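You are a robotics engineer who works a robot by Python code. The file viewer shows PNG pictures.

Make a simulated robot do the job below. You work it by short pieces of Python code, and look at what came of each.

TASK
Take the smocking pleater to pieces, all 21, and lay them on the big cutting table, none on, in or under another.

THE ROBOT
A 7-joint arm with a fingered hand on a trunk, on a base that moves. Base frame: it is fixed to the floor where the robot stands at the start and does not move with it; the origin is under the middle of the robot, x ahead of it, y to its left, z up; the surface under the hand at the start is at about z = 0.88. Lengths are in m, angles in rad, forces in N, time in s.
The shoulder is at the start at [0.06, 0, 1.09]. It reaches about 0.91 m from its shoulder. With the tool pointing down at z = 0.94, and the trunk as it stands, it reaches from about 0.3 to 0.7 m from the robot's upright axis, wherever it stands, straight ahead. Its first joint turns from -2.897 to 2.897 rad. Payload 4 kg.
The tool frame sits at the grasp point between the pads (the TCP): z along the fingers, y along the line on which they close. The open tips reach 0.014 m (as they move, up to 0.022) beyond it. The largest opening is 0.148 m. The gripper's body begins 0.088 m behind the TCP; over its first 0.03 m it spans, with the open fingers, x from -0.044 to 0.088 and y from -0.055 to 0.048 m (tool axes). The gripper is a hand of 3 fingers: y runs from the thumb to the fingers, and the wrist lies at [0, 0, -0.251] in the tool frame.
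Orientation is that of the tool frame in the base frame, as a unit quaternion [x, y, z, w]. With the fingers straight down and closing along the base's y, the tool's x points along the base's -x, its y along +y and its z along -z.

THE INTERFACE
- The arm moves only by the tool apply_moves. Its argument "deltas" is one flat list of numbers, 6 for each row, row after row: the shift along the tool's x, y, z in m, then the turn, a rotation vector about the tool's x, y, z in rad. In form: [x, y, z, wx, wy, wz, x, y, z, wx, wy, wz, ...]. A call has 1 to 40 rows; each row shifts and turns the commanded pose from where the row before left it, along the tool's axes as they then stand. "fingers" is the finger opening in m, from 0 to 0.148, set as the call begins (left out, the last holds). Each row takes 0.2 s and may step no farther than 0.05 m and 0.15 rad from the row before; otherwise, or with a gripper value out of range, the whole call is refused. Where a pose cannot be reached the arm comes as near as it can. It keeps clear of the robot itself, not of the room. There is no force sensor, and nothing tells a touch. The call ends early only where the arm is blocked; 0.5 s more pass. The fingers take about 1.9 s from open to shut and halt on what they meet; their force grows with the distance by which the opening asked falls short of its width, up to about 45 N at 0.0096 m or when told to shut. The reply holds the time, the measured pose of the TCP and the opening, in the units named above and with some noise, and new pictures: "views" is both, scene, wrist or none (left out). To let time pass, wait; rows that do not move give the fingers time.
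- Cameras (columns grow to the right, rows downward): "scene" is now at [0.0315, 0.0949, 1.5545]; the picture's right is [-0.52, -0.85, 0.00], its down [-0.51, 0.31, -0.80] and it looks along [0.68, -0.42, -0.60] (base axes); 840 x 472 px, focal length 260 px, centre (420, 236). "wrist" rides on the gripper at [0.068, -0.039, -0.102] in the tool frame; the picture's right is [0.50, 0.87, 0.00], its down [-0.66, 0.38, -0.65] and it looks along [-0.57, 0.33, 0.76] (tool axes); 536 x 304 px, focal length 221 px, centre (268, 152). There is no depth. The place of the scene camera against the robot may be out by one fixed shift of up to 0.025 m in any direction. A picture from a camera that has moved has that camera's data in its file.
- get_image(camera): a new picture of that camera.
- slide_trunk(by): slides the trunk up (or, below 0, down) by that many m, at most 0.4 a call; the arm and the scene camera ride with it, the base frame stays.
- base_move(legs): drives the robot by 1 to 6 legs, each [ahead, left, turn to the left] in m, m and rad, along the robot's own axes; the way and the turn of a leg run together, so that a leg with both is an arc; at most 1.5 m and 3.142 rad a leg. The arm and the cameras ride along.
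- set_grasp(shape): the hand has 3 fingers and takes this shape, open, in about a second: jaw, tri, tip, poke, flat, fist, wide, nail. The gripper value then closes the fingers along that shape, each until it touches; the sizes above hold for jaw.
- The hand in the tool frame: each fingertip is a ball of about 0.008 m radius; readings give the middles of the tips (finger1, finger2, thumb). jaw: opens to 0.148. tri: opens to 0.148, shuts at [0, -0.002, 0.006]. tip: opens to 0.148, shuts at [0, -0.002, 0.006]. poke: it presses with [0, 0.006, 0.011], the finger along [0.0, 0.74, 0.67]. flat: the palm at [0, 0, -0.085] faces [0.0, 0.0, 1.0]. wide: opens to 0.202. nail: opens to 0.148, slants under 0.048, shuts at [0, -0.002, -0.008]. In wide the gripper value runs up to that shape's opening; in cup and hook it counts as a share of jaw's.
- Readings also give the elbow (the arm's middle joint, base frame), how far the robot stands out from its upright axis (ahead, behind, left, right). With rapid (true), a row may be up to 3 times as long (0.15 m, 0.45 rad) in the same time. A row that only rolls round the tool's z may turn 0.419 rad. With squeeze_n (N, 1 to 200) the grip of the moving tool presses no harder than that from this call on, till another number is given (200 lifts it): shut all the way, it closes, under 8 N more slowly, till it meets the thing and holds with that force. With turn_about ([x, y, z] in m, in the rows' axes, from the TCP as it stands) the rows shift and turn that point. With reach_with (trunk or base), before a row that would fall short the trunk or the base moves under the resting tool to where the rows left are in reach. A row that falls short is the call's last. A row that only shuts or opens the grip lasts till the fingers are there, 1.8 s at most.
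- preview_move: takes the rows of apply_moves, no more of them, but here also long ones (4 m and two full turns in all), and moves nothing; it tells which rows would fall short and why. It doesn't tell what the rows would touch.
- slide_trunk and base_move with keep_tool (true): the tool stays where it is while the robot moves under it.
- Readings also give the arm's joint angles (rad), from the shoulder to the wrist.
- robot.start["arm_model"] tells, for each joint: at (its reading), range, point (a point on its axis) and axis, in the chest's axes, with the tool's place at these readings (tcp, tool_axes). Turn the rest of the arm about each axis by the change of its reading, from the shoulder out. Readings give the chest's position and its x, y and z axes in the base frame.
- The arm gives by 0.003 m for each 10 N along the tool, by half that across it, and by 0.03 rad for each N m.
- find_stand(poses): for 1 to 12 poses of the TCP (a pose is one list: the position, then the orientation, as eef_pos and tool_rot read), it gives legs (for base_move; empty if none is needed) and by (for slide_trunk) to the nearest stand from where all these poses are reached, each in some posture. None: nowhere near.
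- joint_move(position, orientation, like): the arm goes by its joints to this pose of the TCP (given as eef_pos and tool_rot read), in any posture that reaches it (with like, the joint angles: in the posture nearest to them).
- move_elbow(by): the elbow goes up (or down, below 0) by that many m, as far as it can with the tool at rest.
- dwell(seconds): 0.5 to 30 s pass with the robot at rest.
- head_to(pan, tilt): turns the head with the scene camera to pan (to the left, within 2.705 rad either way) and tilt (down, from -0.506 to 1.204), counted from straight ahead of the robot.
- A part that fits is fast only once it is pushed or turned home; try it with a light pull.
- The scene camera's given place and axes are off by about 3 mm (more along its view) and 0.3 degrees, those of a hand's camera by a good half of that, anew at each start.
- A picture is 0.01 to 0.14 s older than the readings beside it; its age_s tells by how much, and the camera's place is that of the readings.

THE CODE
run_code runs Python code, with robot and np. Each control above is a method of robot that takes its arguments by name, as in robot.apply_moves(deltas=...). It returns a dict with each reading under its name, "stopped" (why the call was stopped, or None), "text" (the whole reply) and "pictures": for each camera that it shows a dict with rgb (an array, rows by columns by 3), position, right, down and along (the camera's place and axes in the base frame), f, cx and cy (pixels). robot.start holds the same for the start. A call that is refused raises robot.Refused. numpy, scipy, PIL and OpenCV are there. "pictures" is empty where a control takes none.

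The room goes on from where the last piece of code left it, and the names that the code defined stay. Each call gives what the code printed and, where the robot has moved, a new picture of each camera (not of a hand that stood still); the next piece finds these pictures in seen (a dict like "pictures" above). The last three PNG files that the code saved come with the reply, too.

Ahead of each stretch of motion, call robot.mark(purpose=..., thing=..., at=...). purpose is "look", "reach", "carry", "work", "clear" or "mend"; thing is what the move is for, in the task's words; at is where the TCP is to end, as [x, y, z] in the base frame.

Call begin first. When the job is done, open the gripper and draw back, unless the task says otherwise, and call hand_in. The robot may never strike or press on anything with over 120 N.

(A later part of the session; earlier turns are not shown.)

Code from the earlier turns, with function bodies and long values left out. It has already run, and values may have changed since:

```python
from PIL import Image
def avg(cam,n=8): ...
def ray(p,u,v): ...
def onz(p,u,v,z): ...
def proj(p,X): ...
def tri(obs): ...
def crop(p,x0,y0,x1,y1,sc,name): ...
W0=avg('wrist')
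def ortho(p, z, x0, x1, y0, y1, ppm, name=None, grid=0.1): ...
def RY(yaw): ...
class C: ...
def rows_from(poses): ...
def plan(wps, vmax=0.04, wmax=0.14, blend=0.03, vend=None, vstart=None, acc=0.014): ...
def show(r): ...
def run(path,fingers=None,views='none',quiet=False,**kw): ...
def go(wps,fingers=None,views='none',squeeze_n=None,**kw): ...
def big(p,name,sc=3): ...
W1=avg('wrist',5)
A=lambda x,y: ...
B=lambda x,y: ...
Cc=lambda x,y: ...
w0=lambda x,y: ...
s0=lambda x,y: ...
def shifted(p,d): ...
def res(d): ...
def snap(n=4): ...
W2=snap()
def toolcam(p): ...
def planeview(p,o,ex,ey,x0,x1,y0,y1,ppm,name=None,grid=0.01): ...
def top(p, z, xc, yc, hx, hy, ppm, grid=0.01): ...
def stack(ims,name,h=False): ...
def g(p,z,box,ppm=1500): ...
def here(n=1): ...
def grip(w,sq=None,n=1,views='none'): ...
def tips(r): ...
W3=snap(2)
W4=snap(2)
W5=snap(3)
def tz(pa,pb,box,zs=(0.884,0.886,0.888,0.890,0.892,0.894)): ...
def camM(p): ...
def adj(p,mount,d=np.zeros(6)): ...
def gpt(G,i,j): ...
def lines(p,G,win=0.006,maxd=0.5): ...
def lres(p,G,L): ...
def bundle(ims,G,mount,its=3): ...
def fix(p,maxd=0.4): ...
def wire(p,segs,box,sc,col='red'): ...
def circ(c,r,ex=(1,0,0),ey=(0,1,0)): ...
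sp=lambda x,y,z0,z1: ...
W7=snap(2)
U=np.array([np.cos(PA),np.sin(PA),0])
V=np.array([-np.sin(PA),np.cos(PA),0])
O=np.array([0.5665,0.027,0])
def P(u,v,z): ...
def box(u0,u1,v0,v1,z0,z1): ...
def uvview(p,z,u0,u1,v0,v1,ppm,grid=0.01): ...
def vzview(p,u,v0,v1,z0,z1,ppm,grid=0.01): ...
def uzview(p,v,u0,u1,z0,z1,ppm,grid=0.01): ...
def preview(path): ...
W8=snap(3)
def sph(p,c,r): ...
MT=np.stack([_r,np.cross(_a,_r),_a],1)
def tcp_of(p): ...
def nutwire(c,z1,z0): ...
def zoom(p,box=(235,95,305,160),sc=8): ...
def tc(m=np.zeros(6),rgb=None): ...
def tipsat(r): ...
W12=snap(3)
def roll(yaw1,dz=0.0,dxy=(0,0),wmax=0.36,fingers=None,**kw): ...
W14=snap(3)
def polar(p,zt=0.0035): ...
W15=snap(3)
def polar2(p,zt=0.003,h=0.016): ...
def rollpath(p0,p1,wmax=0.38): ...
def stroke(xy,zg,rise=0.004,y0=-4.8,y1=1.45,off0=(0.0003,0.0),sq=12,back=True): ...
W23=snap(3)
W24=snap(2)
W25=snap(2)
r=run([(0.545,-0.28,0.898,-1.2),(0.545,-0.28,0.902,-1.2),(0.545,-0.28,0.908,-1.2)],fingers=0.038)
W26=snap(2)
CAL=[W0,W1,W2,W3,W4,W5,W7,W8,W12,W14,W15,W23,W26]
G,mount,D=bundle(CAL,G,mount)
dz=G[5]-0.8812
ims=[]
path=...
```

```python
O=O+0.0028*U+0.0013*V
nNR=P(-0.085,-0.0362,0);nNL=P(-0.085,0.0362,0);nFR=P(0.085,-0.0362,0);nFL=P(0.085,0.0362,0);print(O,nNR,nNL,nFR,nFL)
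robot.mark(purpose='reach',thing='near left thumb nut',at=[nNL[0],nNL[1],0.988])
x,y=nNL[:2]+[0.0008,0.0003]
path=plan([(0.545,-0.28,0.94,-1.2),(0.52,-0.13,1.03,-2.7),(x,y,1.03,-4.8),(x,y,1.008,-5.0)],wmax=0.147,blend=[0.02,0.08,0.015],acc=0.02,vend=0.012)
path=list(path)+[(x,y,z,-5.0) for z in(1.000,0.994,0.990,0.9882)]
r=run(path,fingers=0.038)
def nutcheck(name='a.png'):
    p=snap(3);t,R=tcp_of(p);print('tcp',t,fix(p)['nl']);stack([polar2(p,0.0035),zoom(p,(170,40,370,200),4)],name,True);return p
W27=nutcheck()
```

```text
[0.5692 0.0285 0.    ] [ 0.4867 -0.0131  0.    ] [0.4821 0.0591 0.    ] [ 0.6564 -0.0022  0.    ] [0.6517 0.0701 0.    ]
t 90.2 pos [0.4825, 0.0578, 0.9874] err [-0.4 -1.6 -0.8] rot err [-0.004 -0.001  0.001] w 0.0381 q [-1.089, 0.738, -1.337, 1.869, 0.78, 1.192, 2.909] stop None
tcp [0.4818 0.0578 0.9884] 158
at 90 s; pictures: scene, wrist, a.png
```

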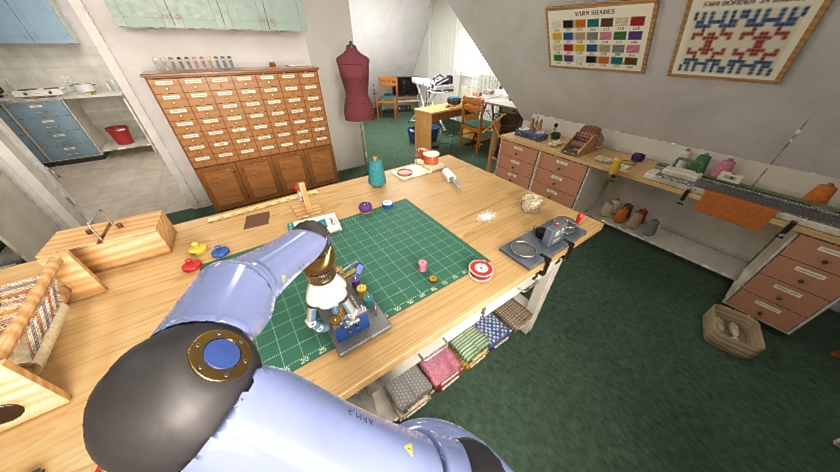

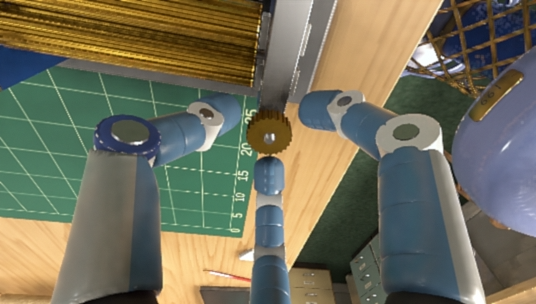

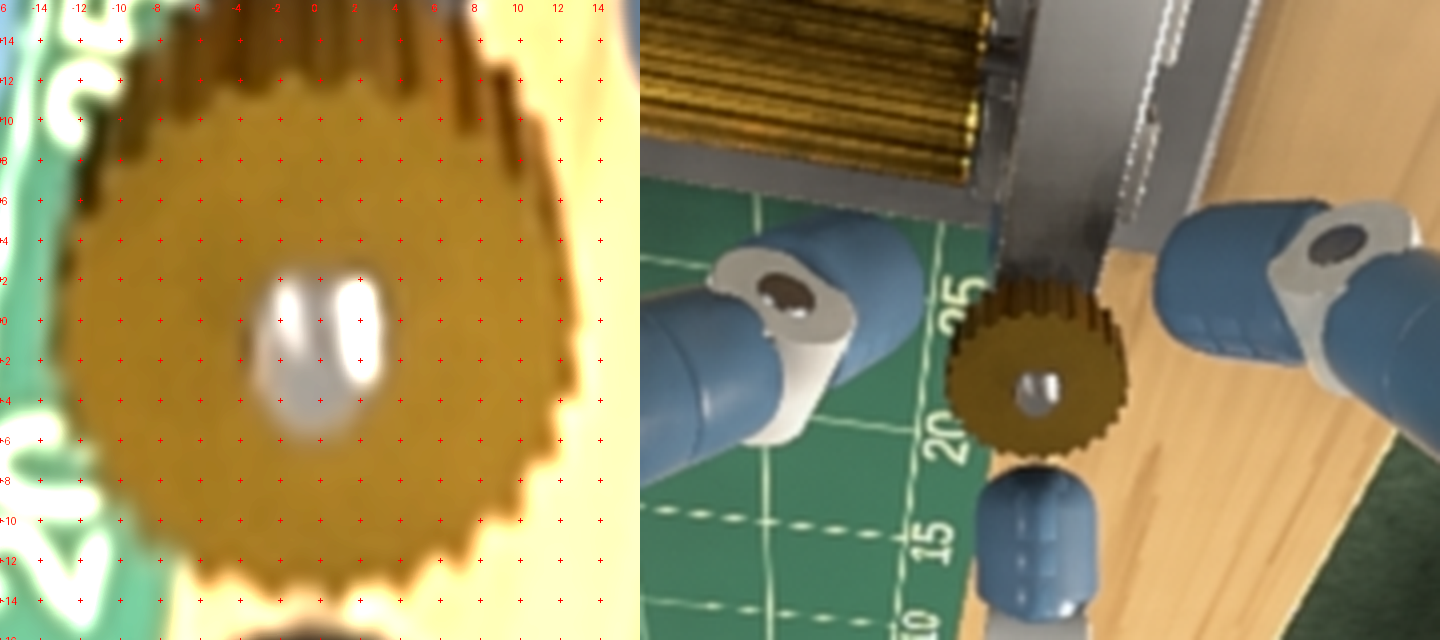

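```python
xy=nNL[:2]+[0.0004,0.0006]
robot.mark(purpose='work',thing='near left thumb nut',at=[xy[0],xy[1],0.992])
NS=[stroke(xy,0.9882,rise=0.001,y0=-5.0,y1=1.7,back=False)]
for zg in(0.9888,0.9898):
    NS.append(stroke(xy,zg,rise=0.001,y0=-4.7,y1=1.7))
stack([polar2(p) for p in NS],'a.png',True)
```

```text
tips [[16.0, 9.2, 5.4], [-16.8, 10.6, 5.2], [0.6, -17.7, 5.3]] circle c(tool) [-0.8  0.9] base [-0.7  1. ] d 21.4
tips [[15.4, 8.3, 5.1], [-15.8, 8.8, 6.1], [-0.6, -17.7, 5.6]] circle c(tool) [-0.3  0.1] base [-0.1  0.3] d 19.5
t 96.4 tcp [0.482  0.0583 0.9889] dz -0.3 read -0.3 q7 2.909 -3.011
tips [[16.7, 9.4, 4.4], [-15.0, 9.4, 4.7], [0.3, -17.8, 5.7]] circle c(tool) [0.9 0.4] base [-0.4 -0.9] d 20.4
tips [[16.7, 9.4, 4.4], [-15.0, 9.4, 4.7], [0.3, -17.8, 5.7]] circle c(tool) [0.9 0.4] base [-0.3 -0.9] d 20.4
t 107.6 tcp [0.4808 0.0592 0.9901] dz 0.3 read -0.4 q7 2.955 -3.0
tips [[15.5, 10.7, 5.1], [-16.5, 9.6, 5.0], [0.3, -17.2, 6.5]] circle c(tool) [-0.2  1.2] base [-1.2  0.2] d 20.7
tips [[15.6, 9.5, 6.4], [-17.1, 8.8, 5.4], [-0.6, -17.4, 5.4]] circle c(tool) [-0.6  0.9] base [-1.   0.5] d 20.6
t 118.4 tcp [0.4819 0.0594 0.9921] dz 1.3 read 1.0 q7 2.95 -2.998
at 118 s; pictures: scene, wrist, a.png
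```

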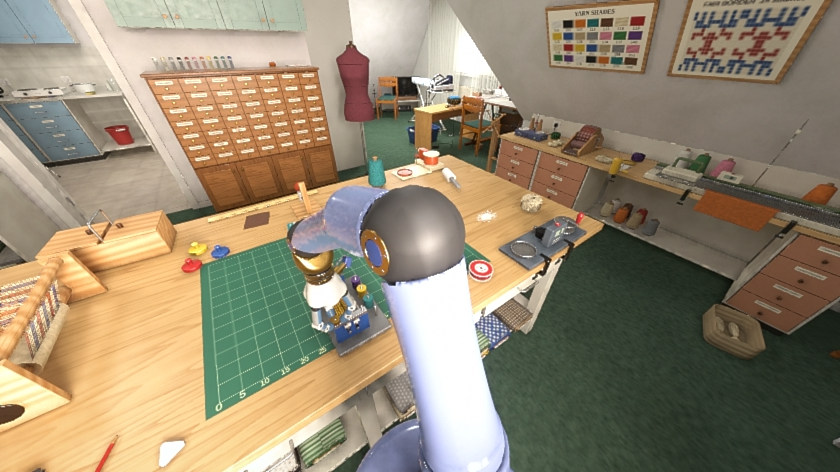

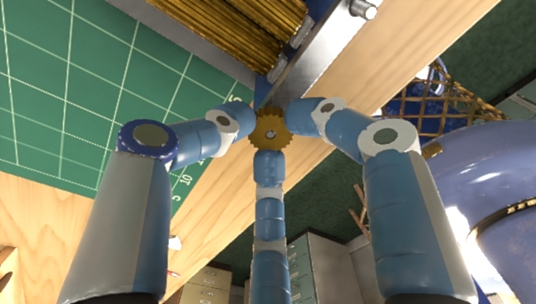

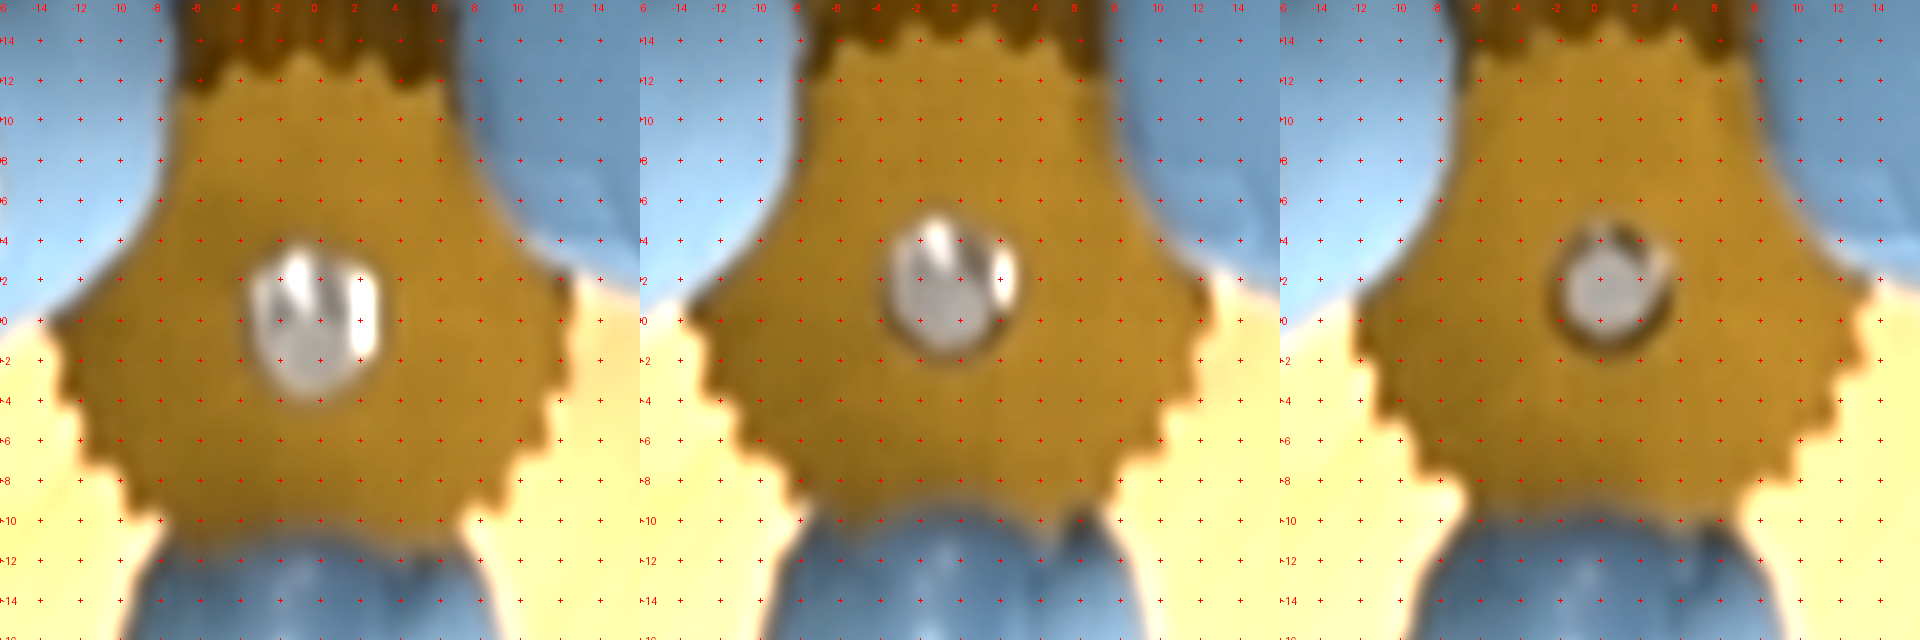

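```python
p=stroke(xy,0.9892,rise=0.004,y0=-4.7,y1=1.7);NS.append(p)
stack([polar2(p) for p in NS[-2:]],'a.png',True)
stack([zoom(NS[-2],(325,0,405,50),12),zoom(NS[0],(325,0,405,50),12)],'b.png',True)
```

```text
tips [[14.9, 9.2, 6.4], [-16.2, 8.6, 4.9], [0.1, -18.4, 6.5]] circle c(tool) [-0.5 -0.3] base [0.3 0.5] d 20.2
tips [[16.2, 8.0, 6.5], [-14.4, 10.2, 4.5], [0.1, -18.4, 6.5]] circle c(tool) [ 0.2 -0.4] base [ 0.4 -0.2] d 20.1
t 128.6 tcp [0.4818 0.0595 0.9943] dz 1.1 read 0.6 q7 2.958 -3.004
at 129 s; pictures: scene, wrist, a.png, b.png
```

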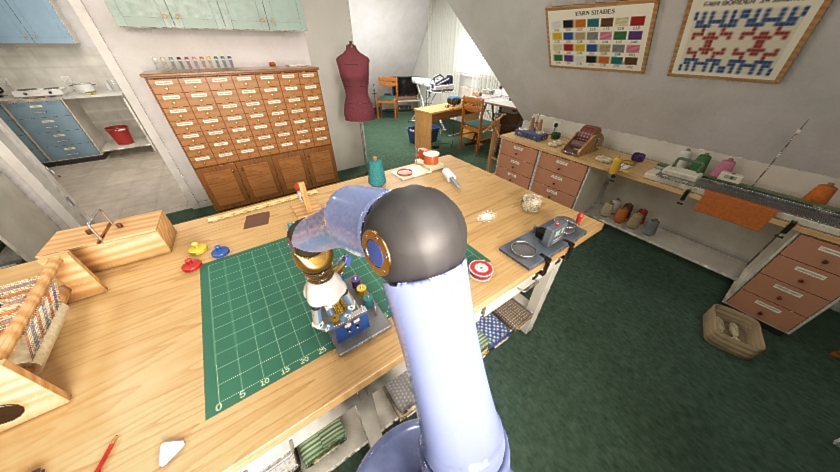

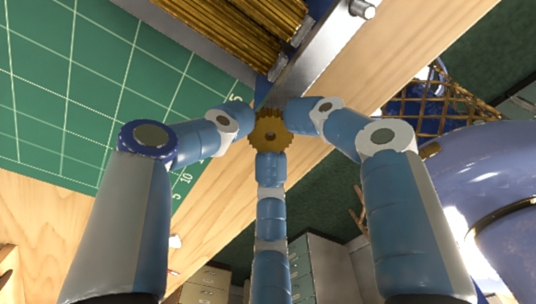

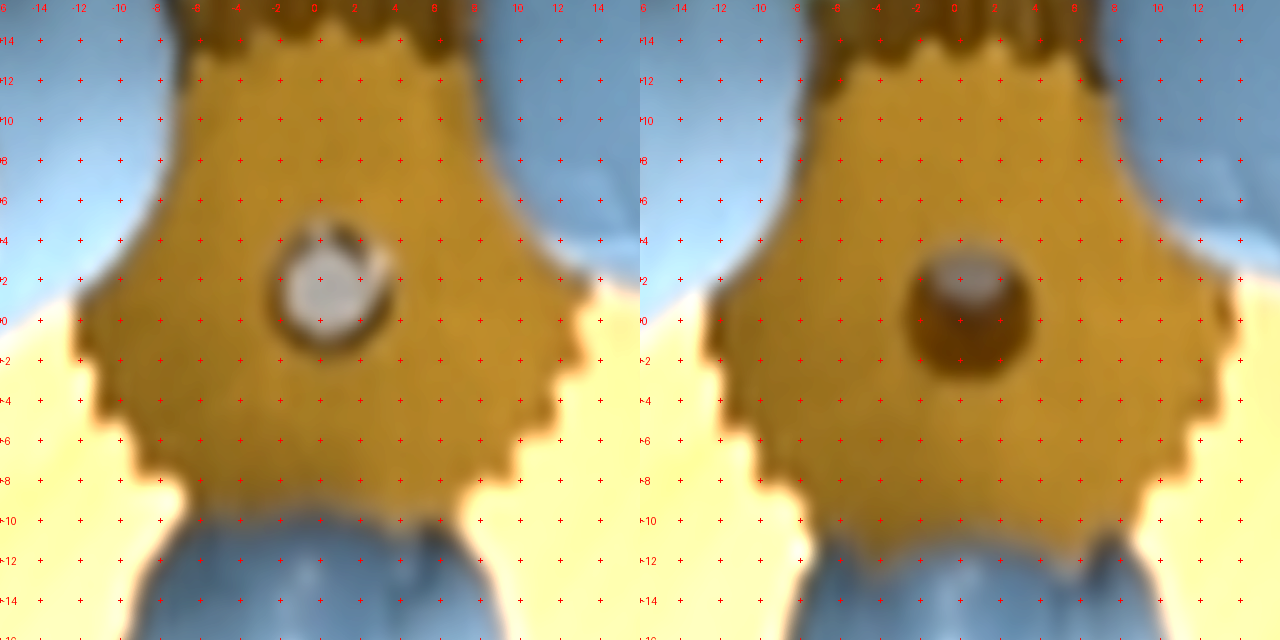

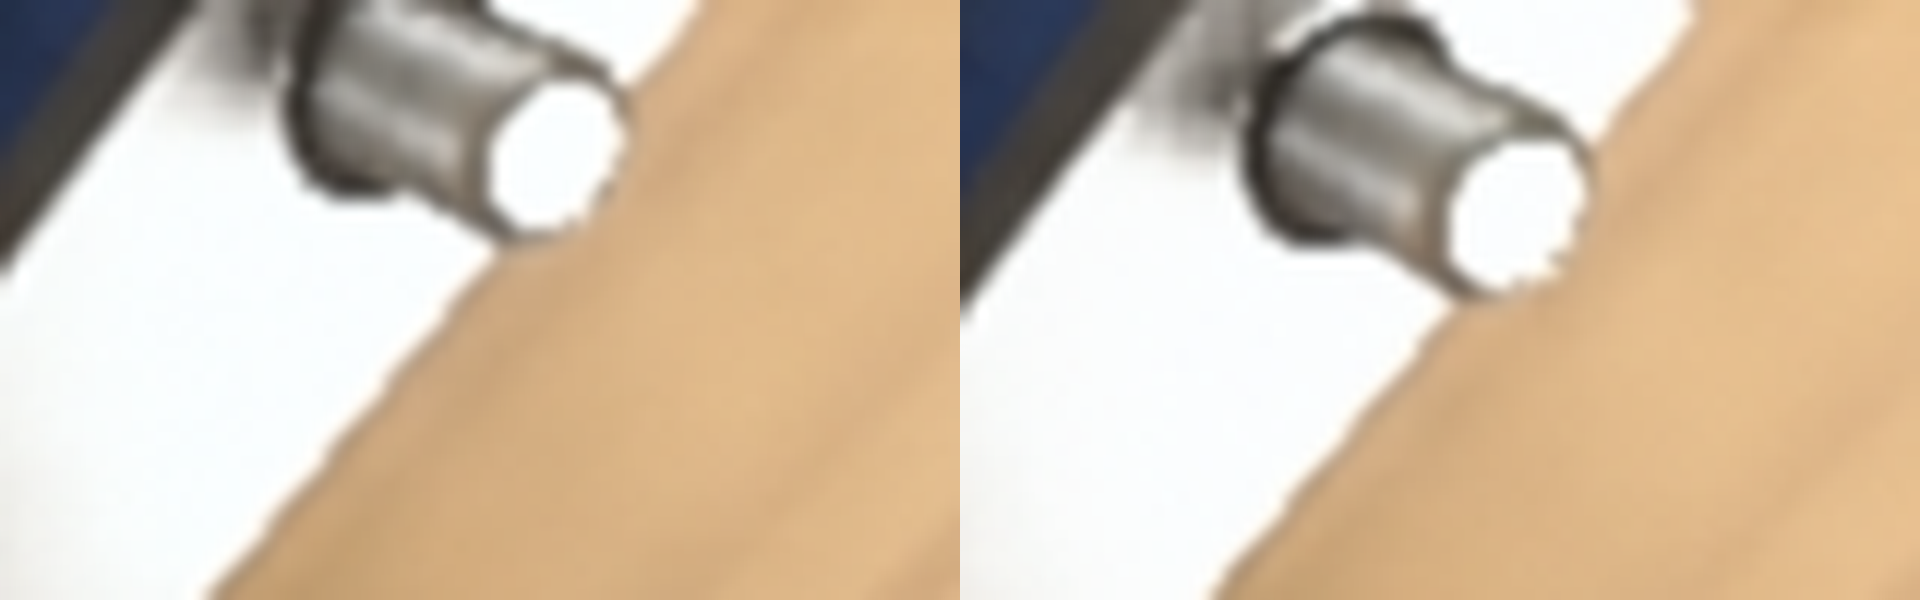

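```python
robot.mark(purpose='carry',thing='near left thumb nut',at=[0.545,-0.225,0.897])
path=[(xy[0],xy[1],z,1.7) for z in(0.996,1.0,1.006,1.013)]
C0=(C.p.copy(),C.yaw);C.p=np.array(path[-1][:3])
path+=list(plan([(xy[0],xy[1],1.028,1.6),(0.50,-0.10,1.025,0.2),(0.545,-0.225,0.98,-1.0),(0.545,-0.225,0.912,-1.6),(0.545,-0.225,0.904,-1.6)],blend=[0.01,0.05,0.05,0.004],wmax=0.147,vstart=0.01,vend=0.006,acc=0.012))
C.p=C0[0]
r=run(path);tips(r)
p=snap(2);t=tcp_of(p)[0];print(t);ez=((t[2]+r['eef_pos'][2])/2-C.p[2]);print(ez)
polar2(p).save('a.png')
```

```text
t 135.1 pos [0.5456, -0.2247, 0.9051] err [0.6 0.3 1.1] rot err [0.    0.003 0.004] w 0.0213 q [0.237, 0.752, -0.298, 1.463, 0.248, 0.965, -0.579] stop None
tips [[15.0, 9.4, 6.4], [-15.8, 8.6, 5.2], [0.1, -18.4, 6.5]] circle c(tool) [-0.2 -0.4] base [-0.4 -0.1] d 20.1
[ 0.5468 -0.2258  0.9054]
0.0012608475132436237
at 135 s; pictures: scene, wrist, a.png
```

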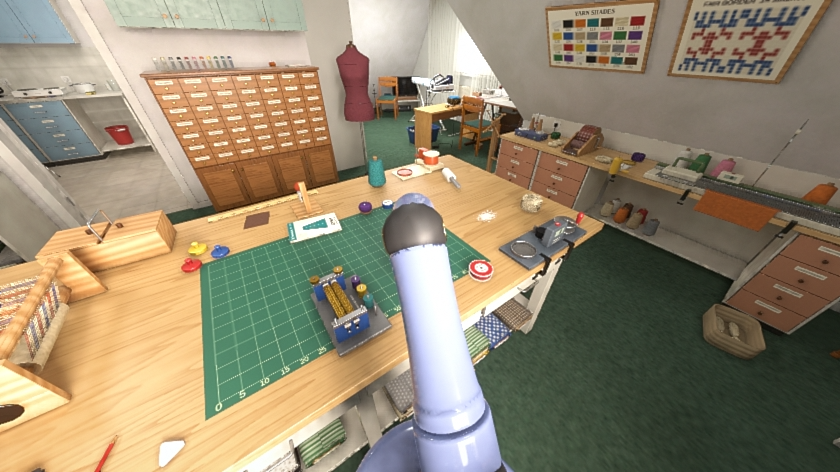

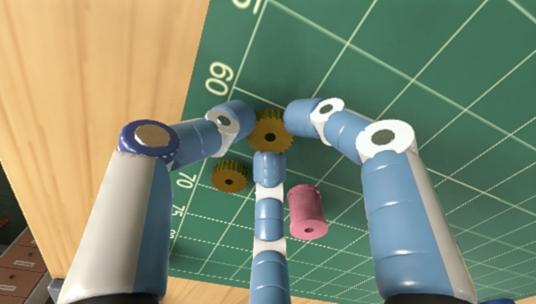

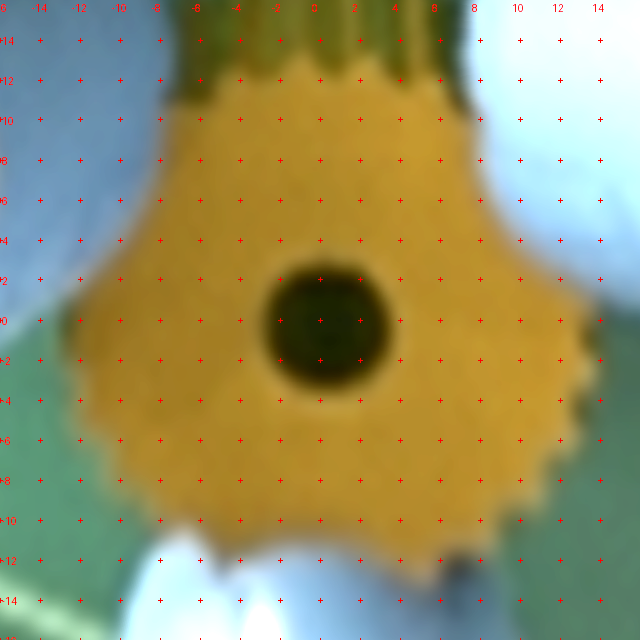

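```python
C.p=C.p+np.array([0.0005,0,0.0012])
x,y=C.p[:2]
r=run([(x,y,0.900,C.yaw),(x,y,0.8968,C.yaw),(x,y,0.8968,C.yaw)])
robot.mark(purpose='clear',thing='near left thumb nut',at=[x,y,0.8975])
r=run([(x,y,0.8975,C.yaw),(x,y,0.8975,C.yaw)],fingers=0.038);tips(r)
x1,y1=nFR[:2]+[0.0005,0.0003]
path=plan([(x,y,0.94,C.yaw),(0.60,-0.13,1.022,-3.1),(x1,y1,1.022,-4.6),(x1,y1,1.006,-4.8)],wmax=0.147,blend=[0.02,0.08,0.012],acc=0.02,vend=0.012,vstart=0.008)
path=list(path)+[(x1,y1,z,-4.8) for z in(0.999,0.994,0.990,0.9878)]
print(len(path));preview(path)
```

```text
t 135.8 pos [0.5464, -0.2245, 0.8968] err [0.9 0.5 0. ] rot err [0.    0.003 0.007] w 0.0213 q [0.239, 0.763, -0.295, 1.47, 0.25, 0.948, -0.581] stop None
t 137.2 pos [0.5464, -0.2246, 0.897] err [ 0.9  0.4 -0.5] rot err [0.    0.003 0.007] w 0.0378 q [0.237, 0.763, -0.295, 1.47, 0.25, 0.948, -0.581] stop None
tips [[23.4, 13.8, 6.2], [-23.6, 14.8, 6.1], [-0.4, -27.0, 5.7]] circle c(tool) [-0.4  0.3] base [ 0.3 -0.4] d 38.7
29
every row is in reach
fingertips at the last pose, as now bent (base frame): [[0.641, -0.023, 0.981], [0.645, 0.023, 0.981], [0.684, -0.004, 0.981]]
at 137 s; pictures: scene, wrist
```

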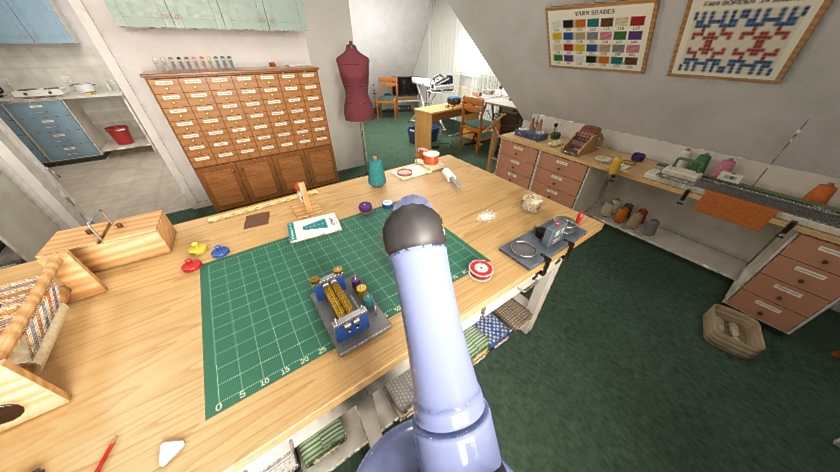

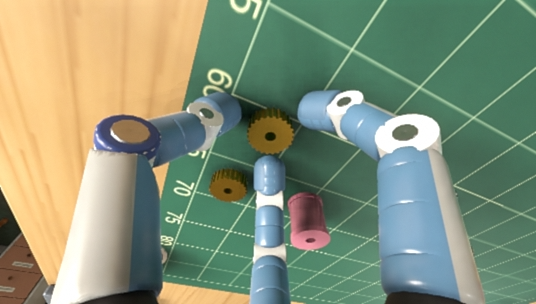

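```python
robot.mark(purpose='reach',thing='far right thumb nut',at=[x1,y1,0.9878])
r=run(path,fingers=0.038);print(r['text'])
W28=nutcheck()
```

```text
t 143.5 pos [0.6574, -0.0009, 0.9889] err [0.5 1.  1.1] rot err [ 0.003 -0.006  0.001] w 0.0378 q [-0.393, 0.988, -0.915, 1.002, 0.735, 1.433, 2.88] stop None
t: 143.5
eef_pos: [0.6574, -0.0009, 0.9889]
tool_rot: [-0.676, 0.737, -0.001, 0.003]
width: 0.0378
shape: jaw
fingertips: [[0.0244, 0.0138, 0.0062], [-0.0236, 0.0148, 0.0061], [-0.0004, -0.027, 0.0057]]
joint angles: [-0.393, 0.988, -0.915, 1.002, 0.735, 1.433, 2.88]
elbow: [0.3404, 0.0845, 1.2526]
joints allow a turn about the tool's z of: [0.175, -6.283]
trunk travel left (down, up): [-0.525, 0.065]
robot x, y, heading: [-0.0009, 0.0012, -0.007]
stands out: [0.725, 0.285, 0.324, 0.261]
chest position: [0.0004, 0.0001, 1.0887]
chest axes: [[1.0, 0.0, -0.0002], [0.0, 1.0, -0.0003], [0.0002, 0.0003, 1.0]]
head pan, tilt: [-0.55, 0.639]
tcp [ 0.6568 -0.0015  0.9891] 225
at 143 s; pictures: scene, wrist, a.png
```

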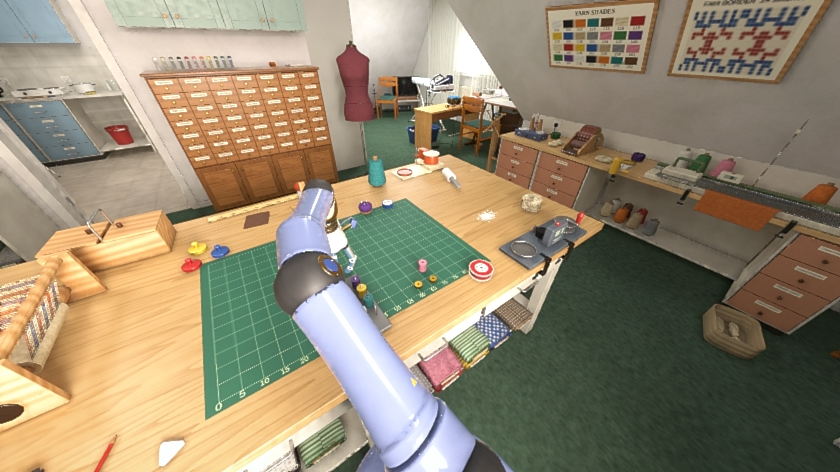

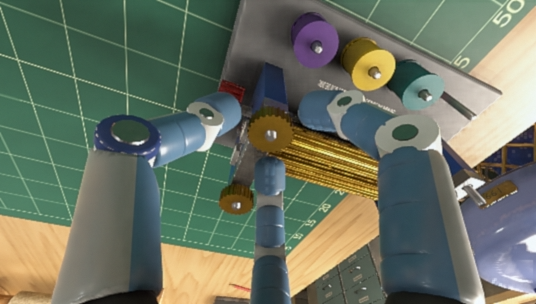

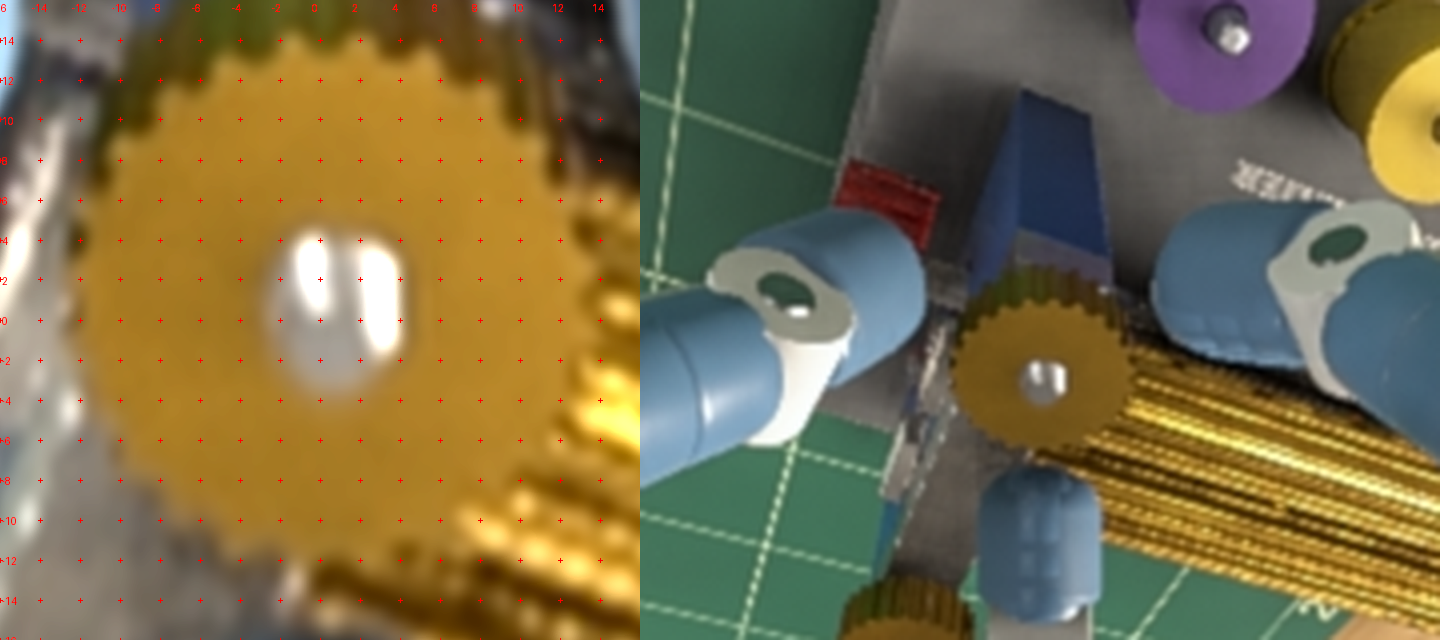

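```python
xy=np.array([x1-0.0005,y1-0.0005]);zg=0.9868
robot.mark(purpose='work',thing='far right thumb nut',at=[xy[0],xy[1],0.992])
r=run([np.r_[xy,zg,-4.8]]*2,fingers=0.038,quiet=True)
r=grip(0.0,12)
r=run(rollpath(np.r_[xy,zg,-4.8],np.r_[xy,zg+0.0002,-3.35]));tips(r)
W29=snap(4);print(tcp_of(W29)[0]);big(W29,'a.png')
preview(rollpath(np.r_[C.p,C.yaw],np.r_[xy,zg+0.001,1.6]))
```

```text
t 145.2 pos [0.6559, -0.0015, 0.9871] err [-0.5  0.9  0.3] rot err [ 0.003 -0.006 -0.002] w 0.0201 q [-0.396, 0.988, -0.915, 1.012, 0.733, 1.424, 2.878] stop None
tips [[15.5, 9.5, 5.9], [-15.8, 9.3, 5.2], [-0.1, -18.1, 6.3]] circle c(tool) [-0.1  0.1] base [-0.1  0.1] d 20.4
t 146.8 pos [0.6563, -0.0011, 0.9871] err [-0.1  1.3  0.1] rot err [-0.004  0.002  0.   ] w 0.0201 q [-0.29, 0.913, -0.639, 0.995, 0.501, 1.37, 1.532] stop None
tips [[15.5, 9.5, 5.9], [-15.7, 7.9, 5.1], [-0.1, -18.1, 6.3]] circle c(tool) [ 0.4 -0.1] base [0.4 0.1] d 19.9
[ 0.6566 -0.0023  0.9867]
every row is in reach
fingertips at the last pose, as now bent (base frame): [[0.648, -0.018, 0.981], [0.647, 0.014, 0.982], [0.674, -0.001, 0.981]]
at 147 s; pictures: scene, wrist, a.png
```

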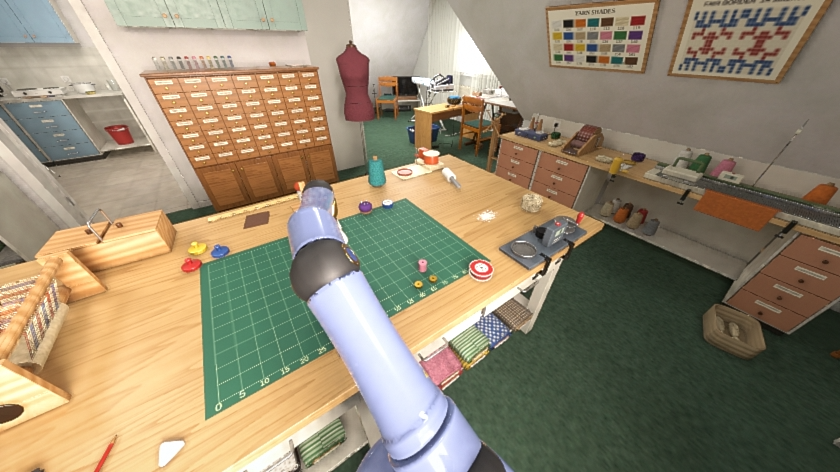

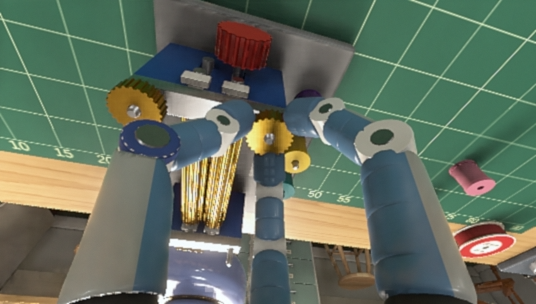

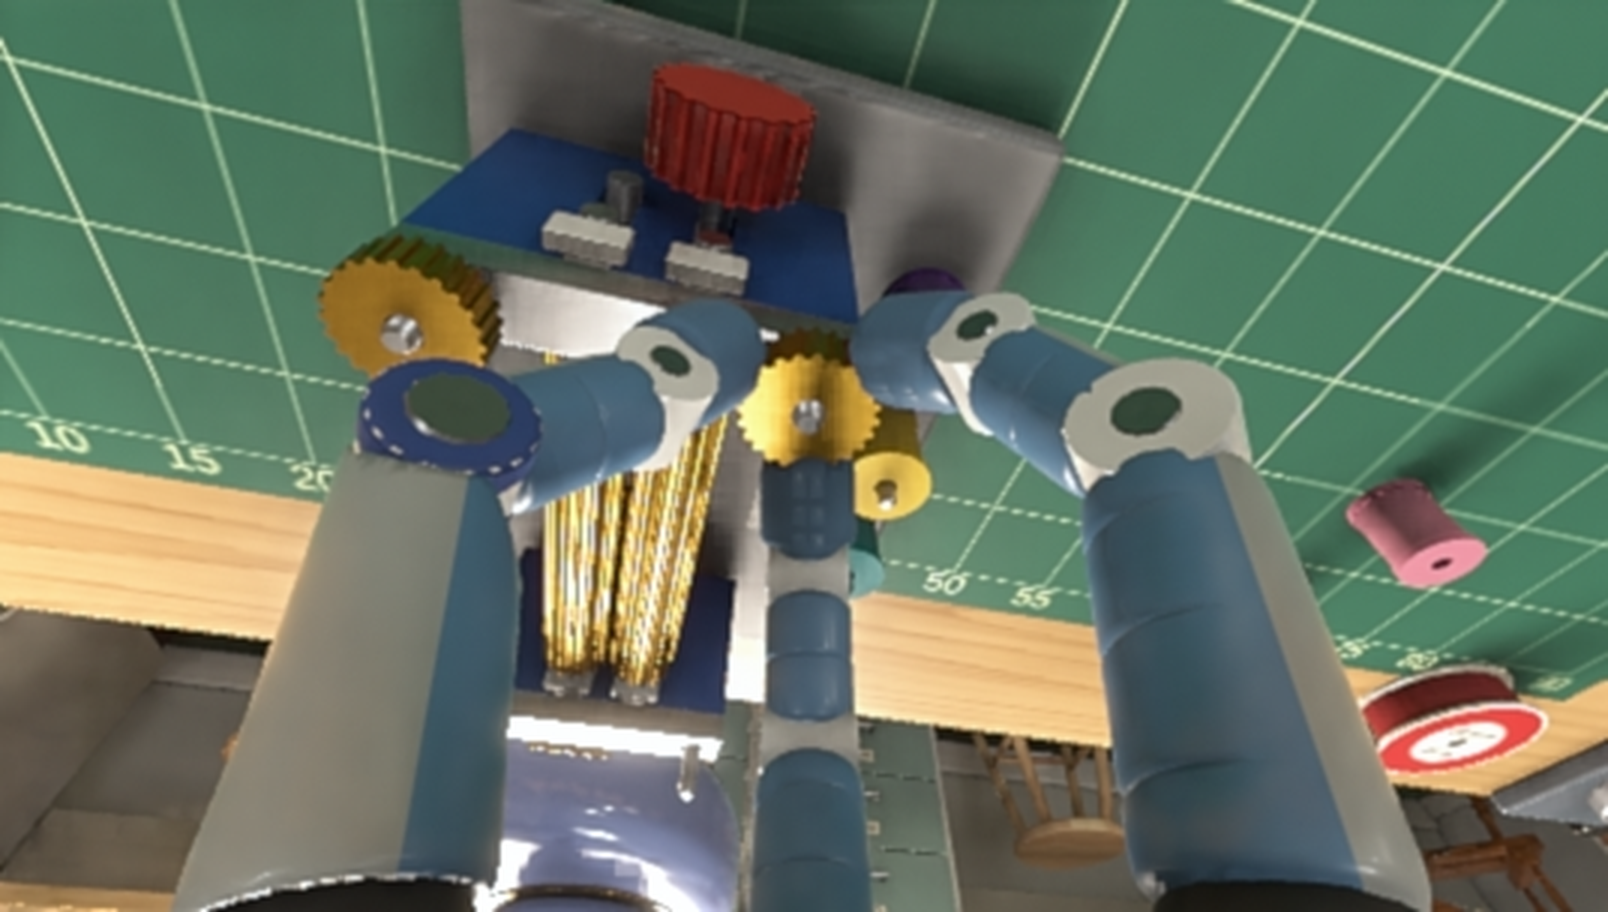

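```python
r=run(rollpath(np.r_[C.p,C.yaw],np.r_[xy,zg+0.001,1.6]));tips(r)
NS=[snap(3)];print(tcp_of(NS[0])[0])
for z in(0.9876,0.9884):
    NS.append(stroke(xy,z,rise=0.001,y0=-4.8,y1=1.6,off0=(0,0)))
stack([polar2(p) for p in NS],'a.png',True)
crop(W29,160,5,310,110,10,'b.png')
```

```text
t 150.3 pos [0.6559, -0.0031, 0.9871] err [-0.5 -0.7 -0.7] rot err [-0.007  0.001  0.005] w 0.0193 q [0.204, 0.871, 0.429, 1.0, -0.342, 1.332, -3.009] stop None
tips [[16.2, 8.5, 6.2], [-15.7, 7.9, 5.1], [-0.1, -18.1, 6.3]] circle c(tool) [ 0.4 -0.1] base [ 0.1 -0.4] d 20.0
[ 0.6567 -0.0023  0.988 ]
tips [[16.2, 9.8, 6.3], [-15.9, 9.1, 5.2], [-0.3, -18.4, 6.1]] circle c(tool) [0.4 0.1] base [-0.2 -0.3] d 21.1
tips [[16.0, 8.7, 5.8], [-15.9, 9.1, 5.2], [-0.3, -18.4, 6.1]] circle c(tool) [-0.1 -0.1] base [0.1 0.1] d 20.6
t 161.4 tcp [ 0.6563 -0.0026  0.9893] dz 0.7 read -0.7 q7 2.929 -2.998
tips [[16.0, 10.4, 6.4], [-15.8, 8.4, 6.1], [-0.4, -18.8, 6.3]] circle c(tool) [ 0.7 -0.2] base [ 0.2 -0.7] d 21.2
tips [[15.2, 9.2, 5.6], [-15.0, 8.8, 4.8], [-0.4, -18.8, 6.3]] circle c(tool) [ 0.2 -0.8] base [ 0.8 -0.2] d 20.0
t 172.2 tcp [ 0.6555 -0.0024  0.9904] dz 1.0 read 0.4 q7 2.929 -2.998
at 172 s; pictures: scene, wrist, a.png, b.png
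```

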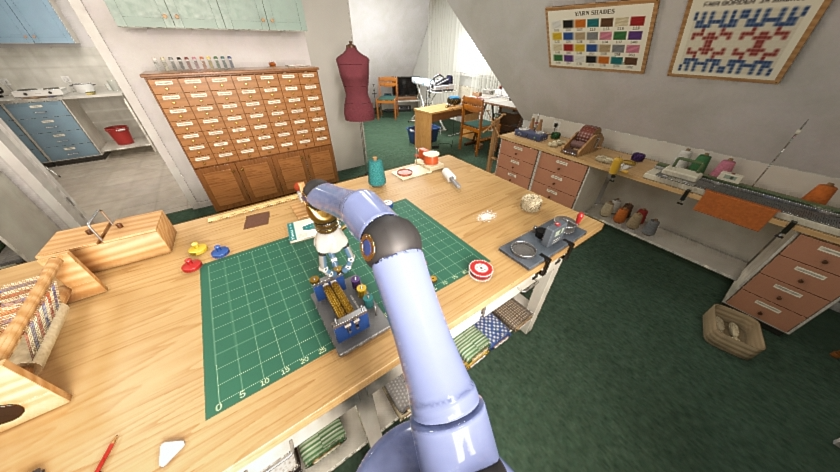

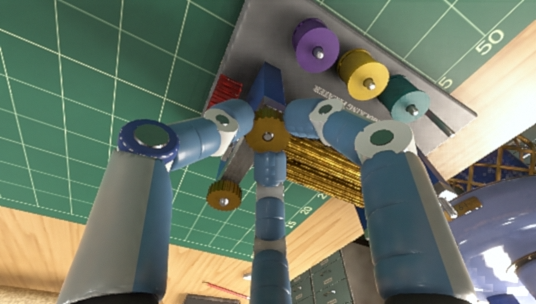

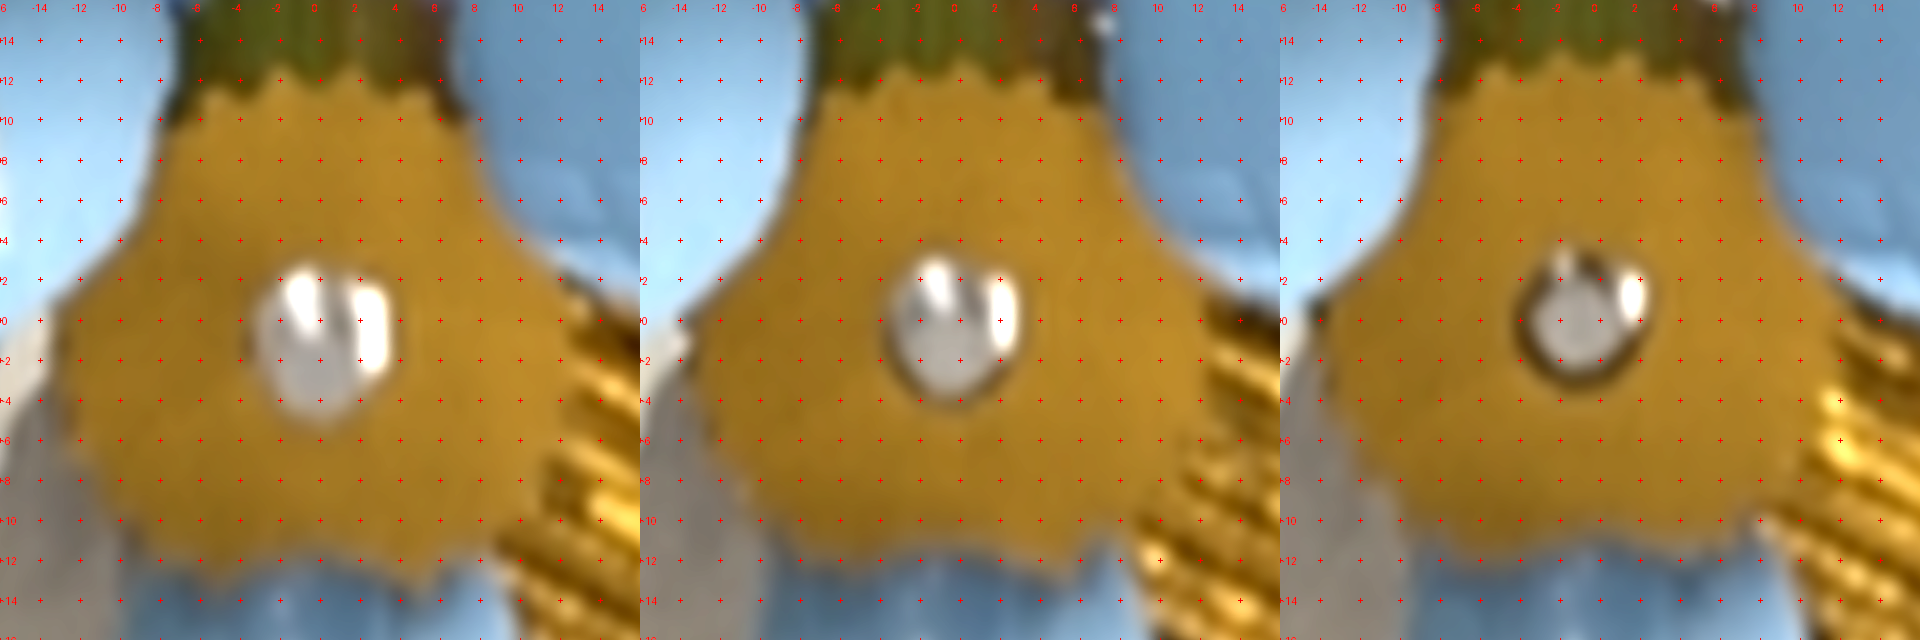

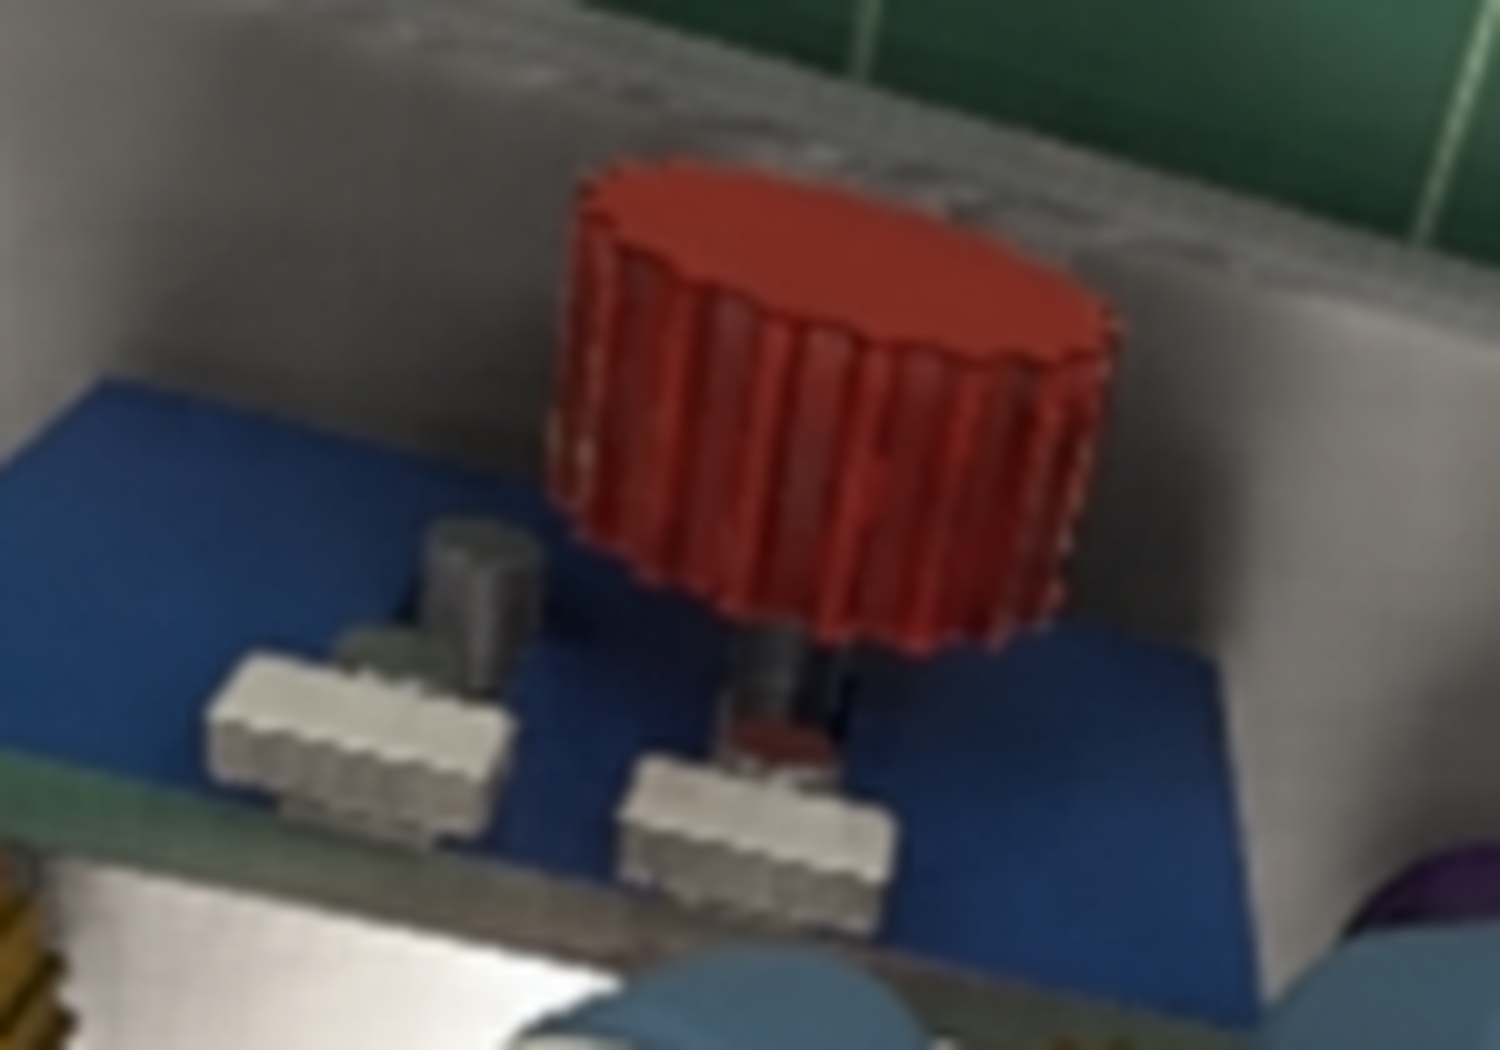

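```python
p=stroke(xy+[0.0003,0],0.9890,rise=0.004,y0=-4.8,y1=1.6,off0=(0,0));NS.append(p)
stack([polar2(p) for p in NS[-2:]],'a.png',True)
```

```text
tips [[15.8, 9.6, 6.4], [-16.7, 9.3, 6.0], [-0.5, -19.1, 6.5]] circle c(tool) [-0.4 -0.2] base [0.2 0.3] d 21.8
tips [[14.0, 7.9, 5.2], [-16.2, 9.5, 4.9], [-0.1, -17.8, 5.8]] circle c(tool) [-1.6 -0.3] base [0.2 1.6] d 19.2
t 183.1 tcp [ 0.6561 -0.0019  0.9942] dz 1.2 read 0.2 q7 2.939 -3.007
at 183 s; pictures: scene, wrist, a.png
```

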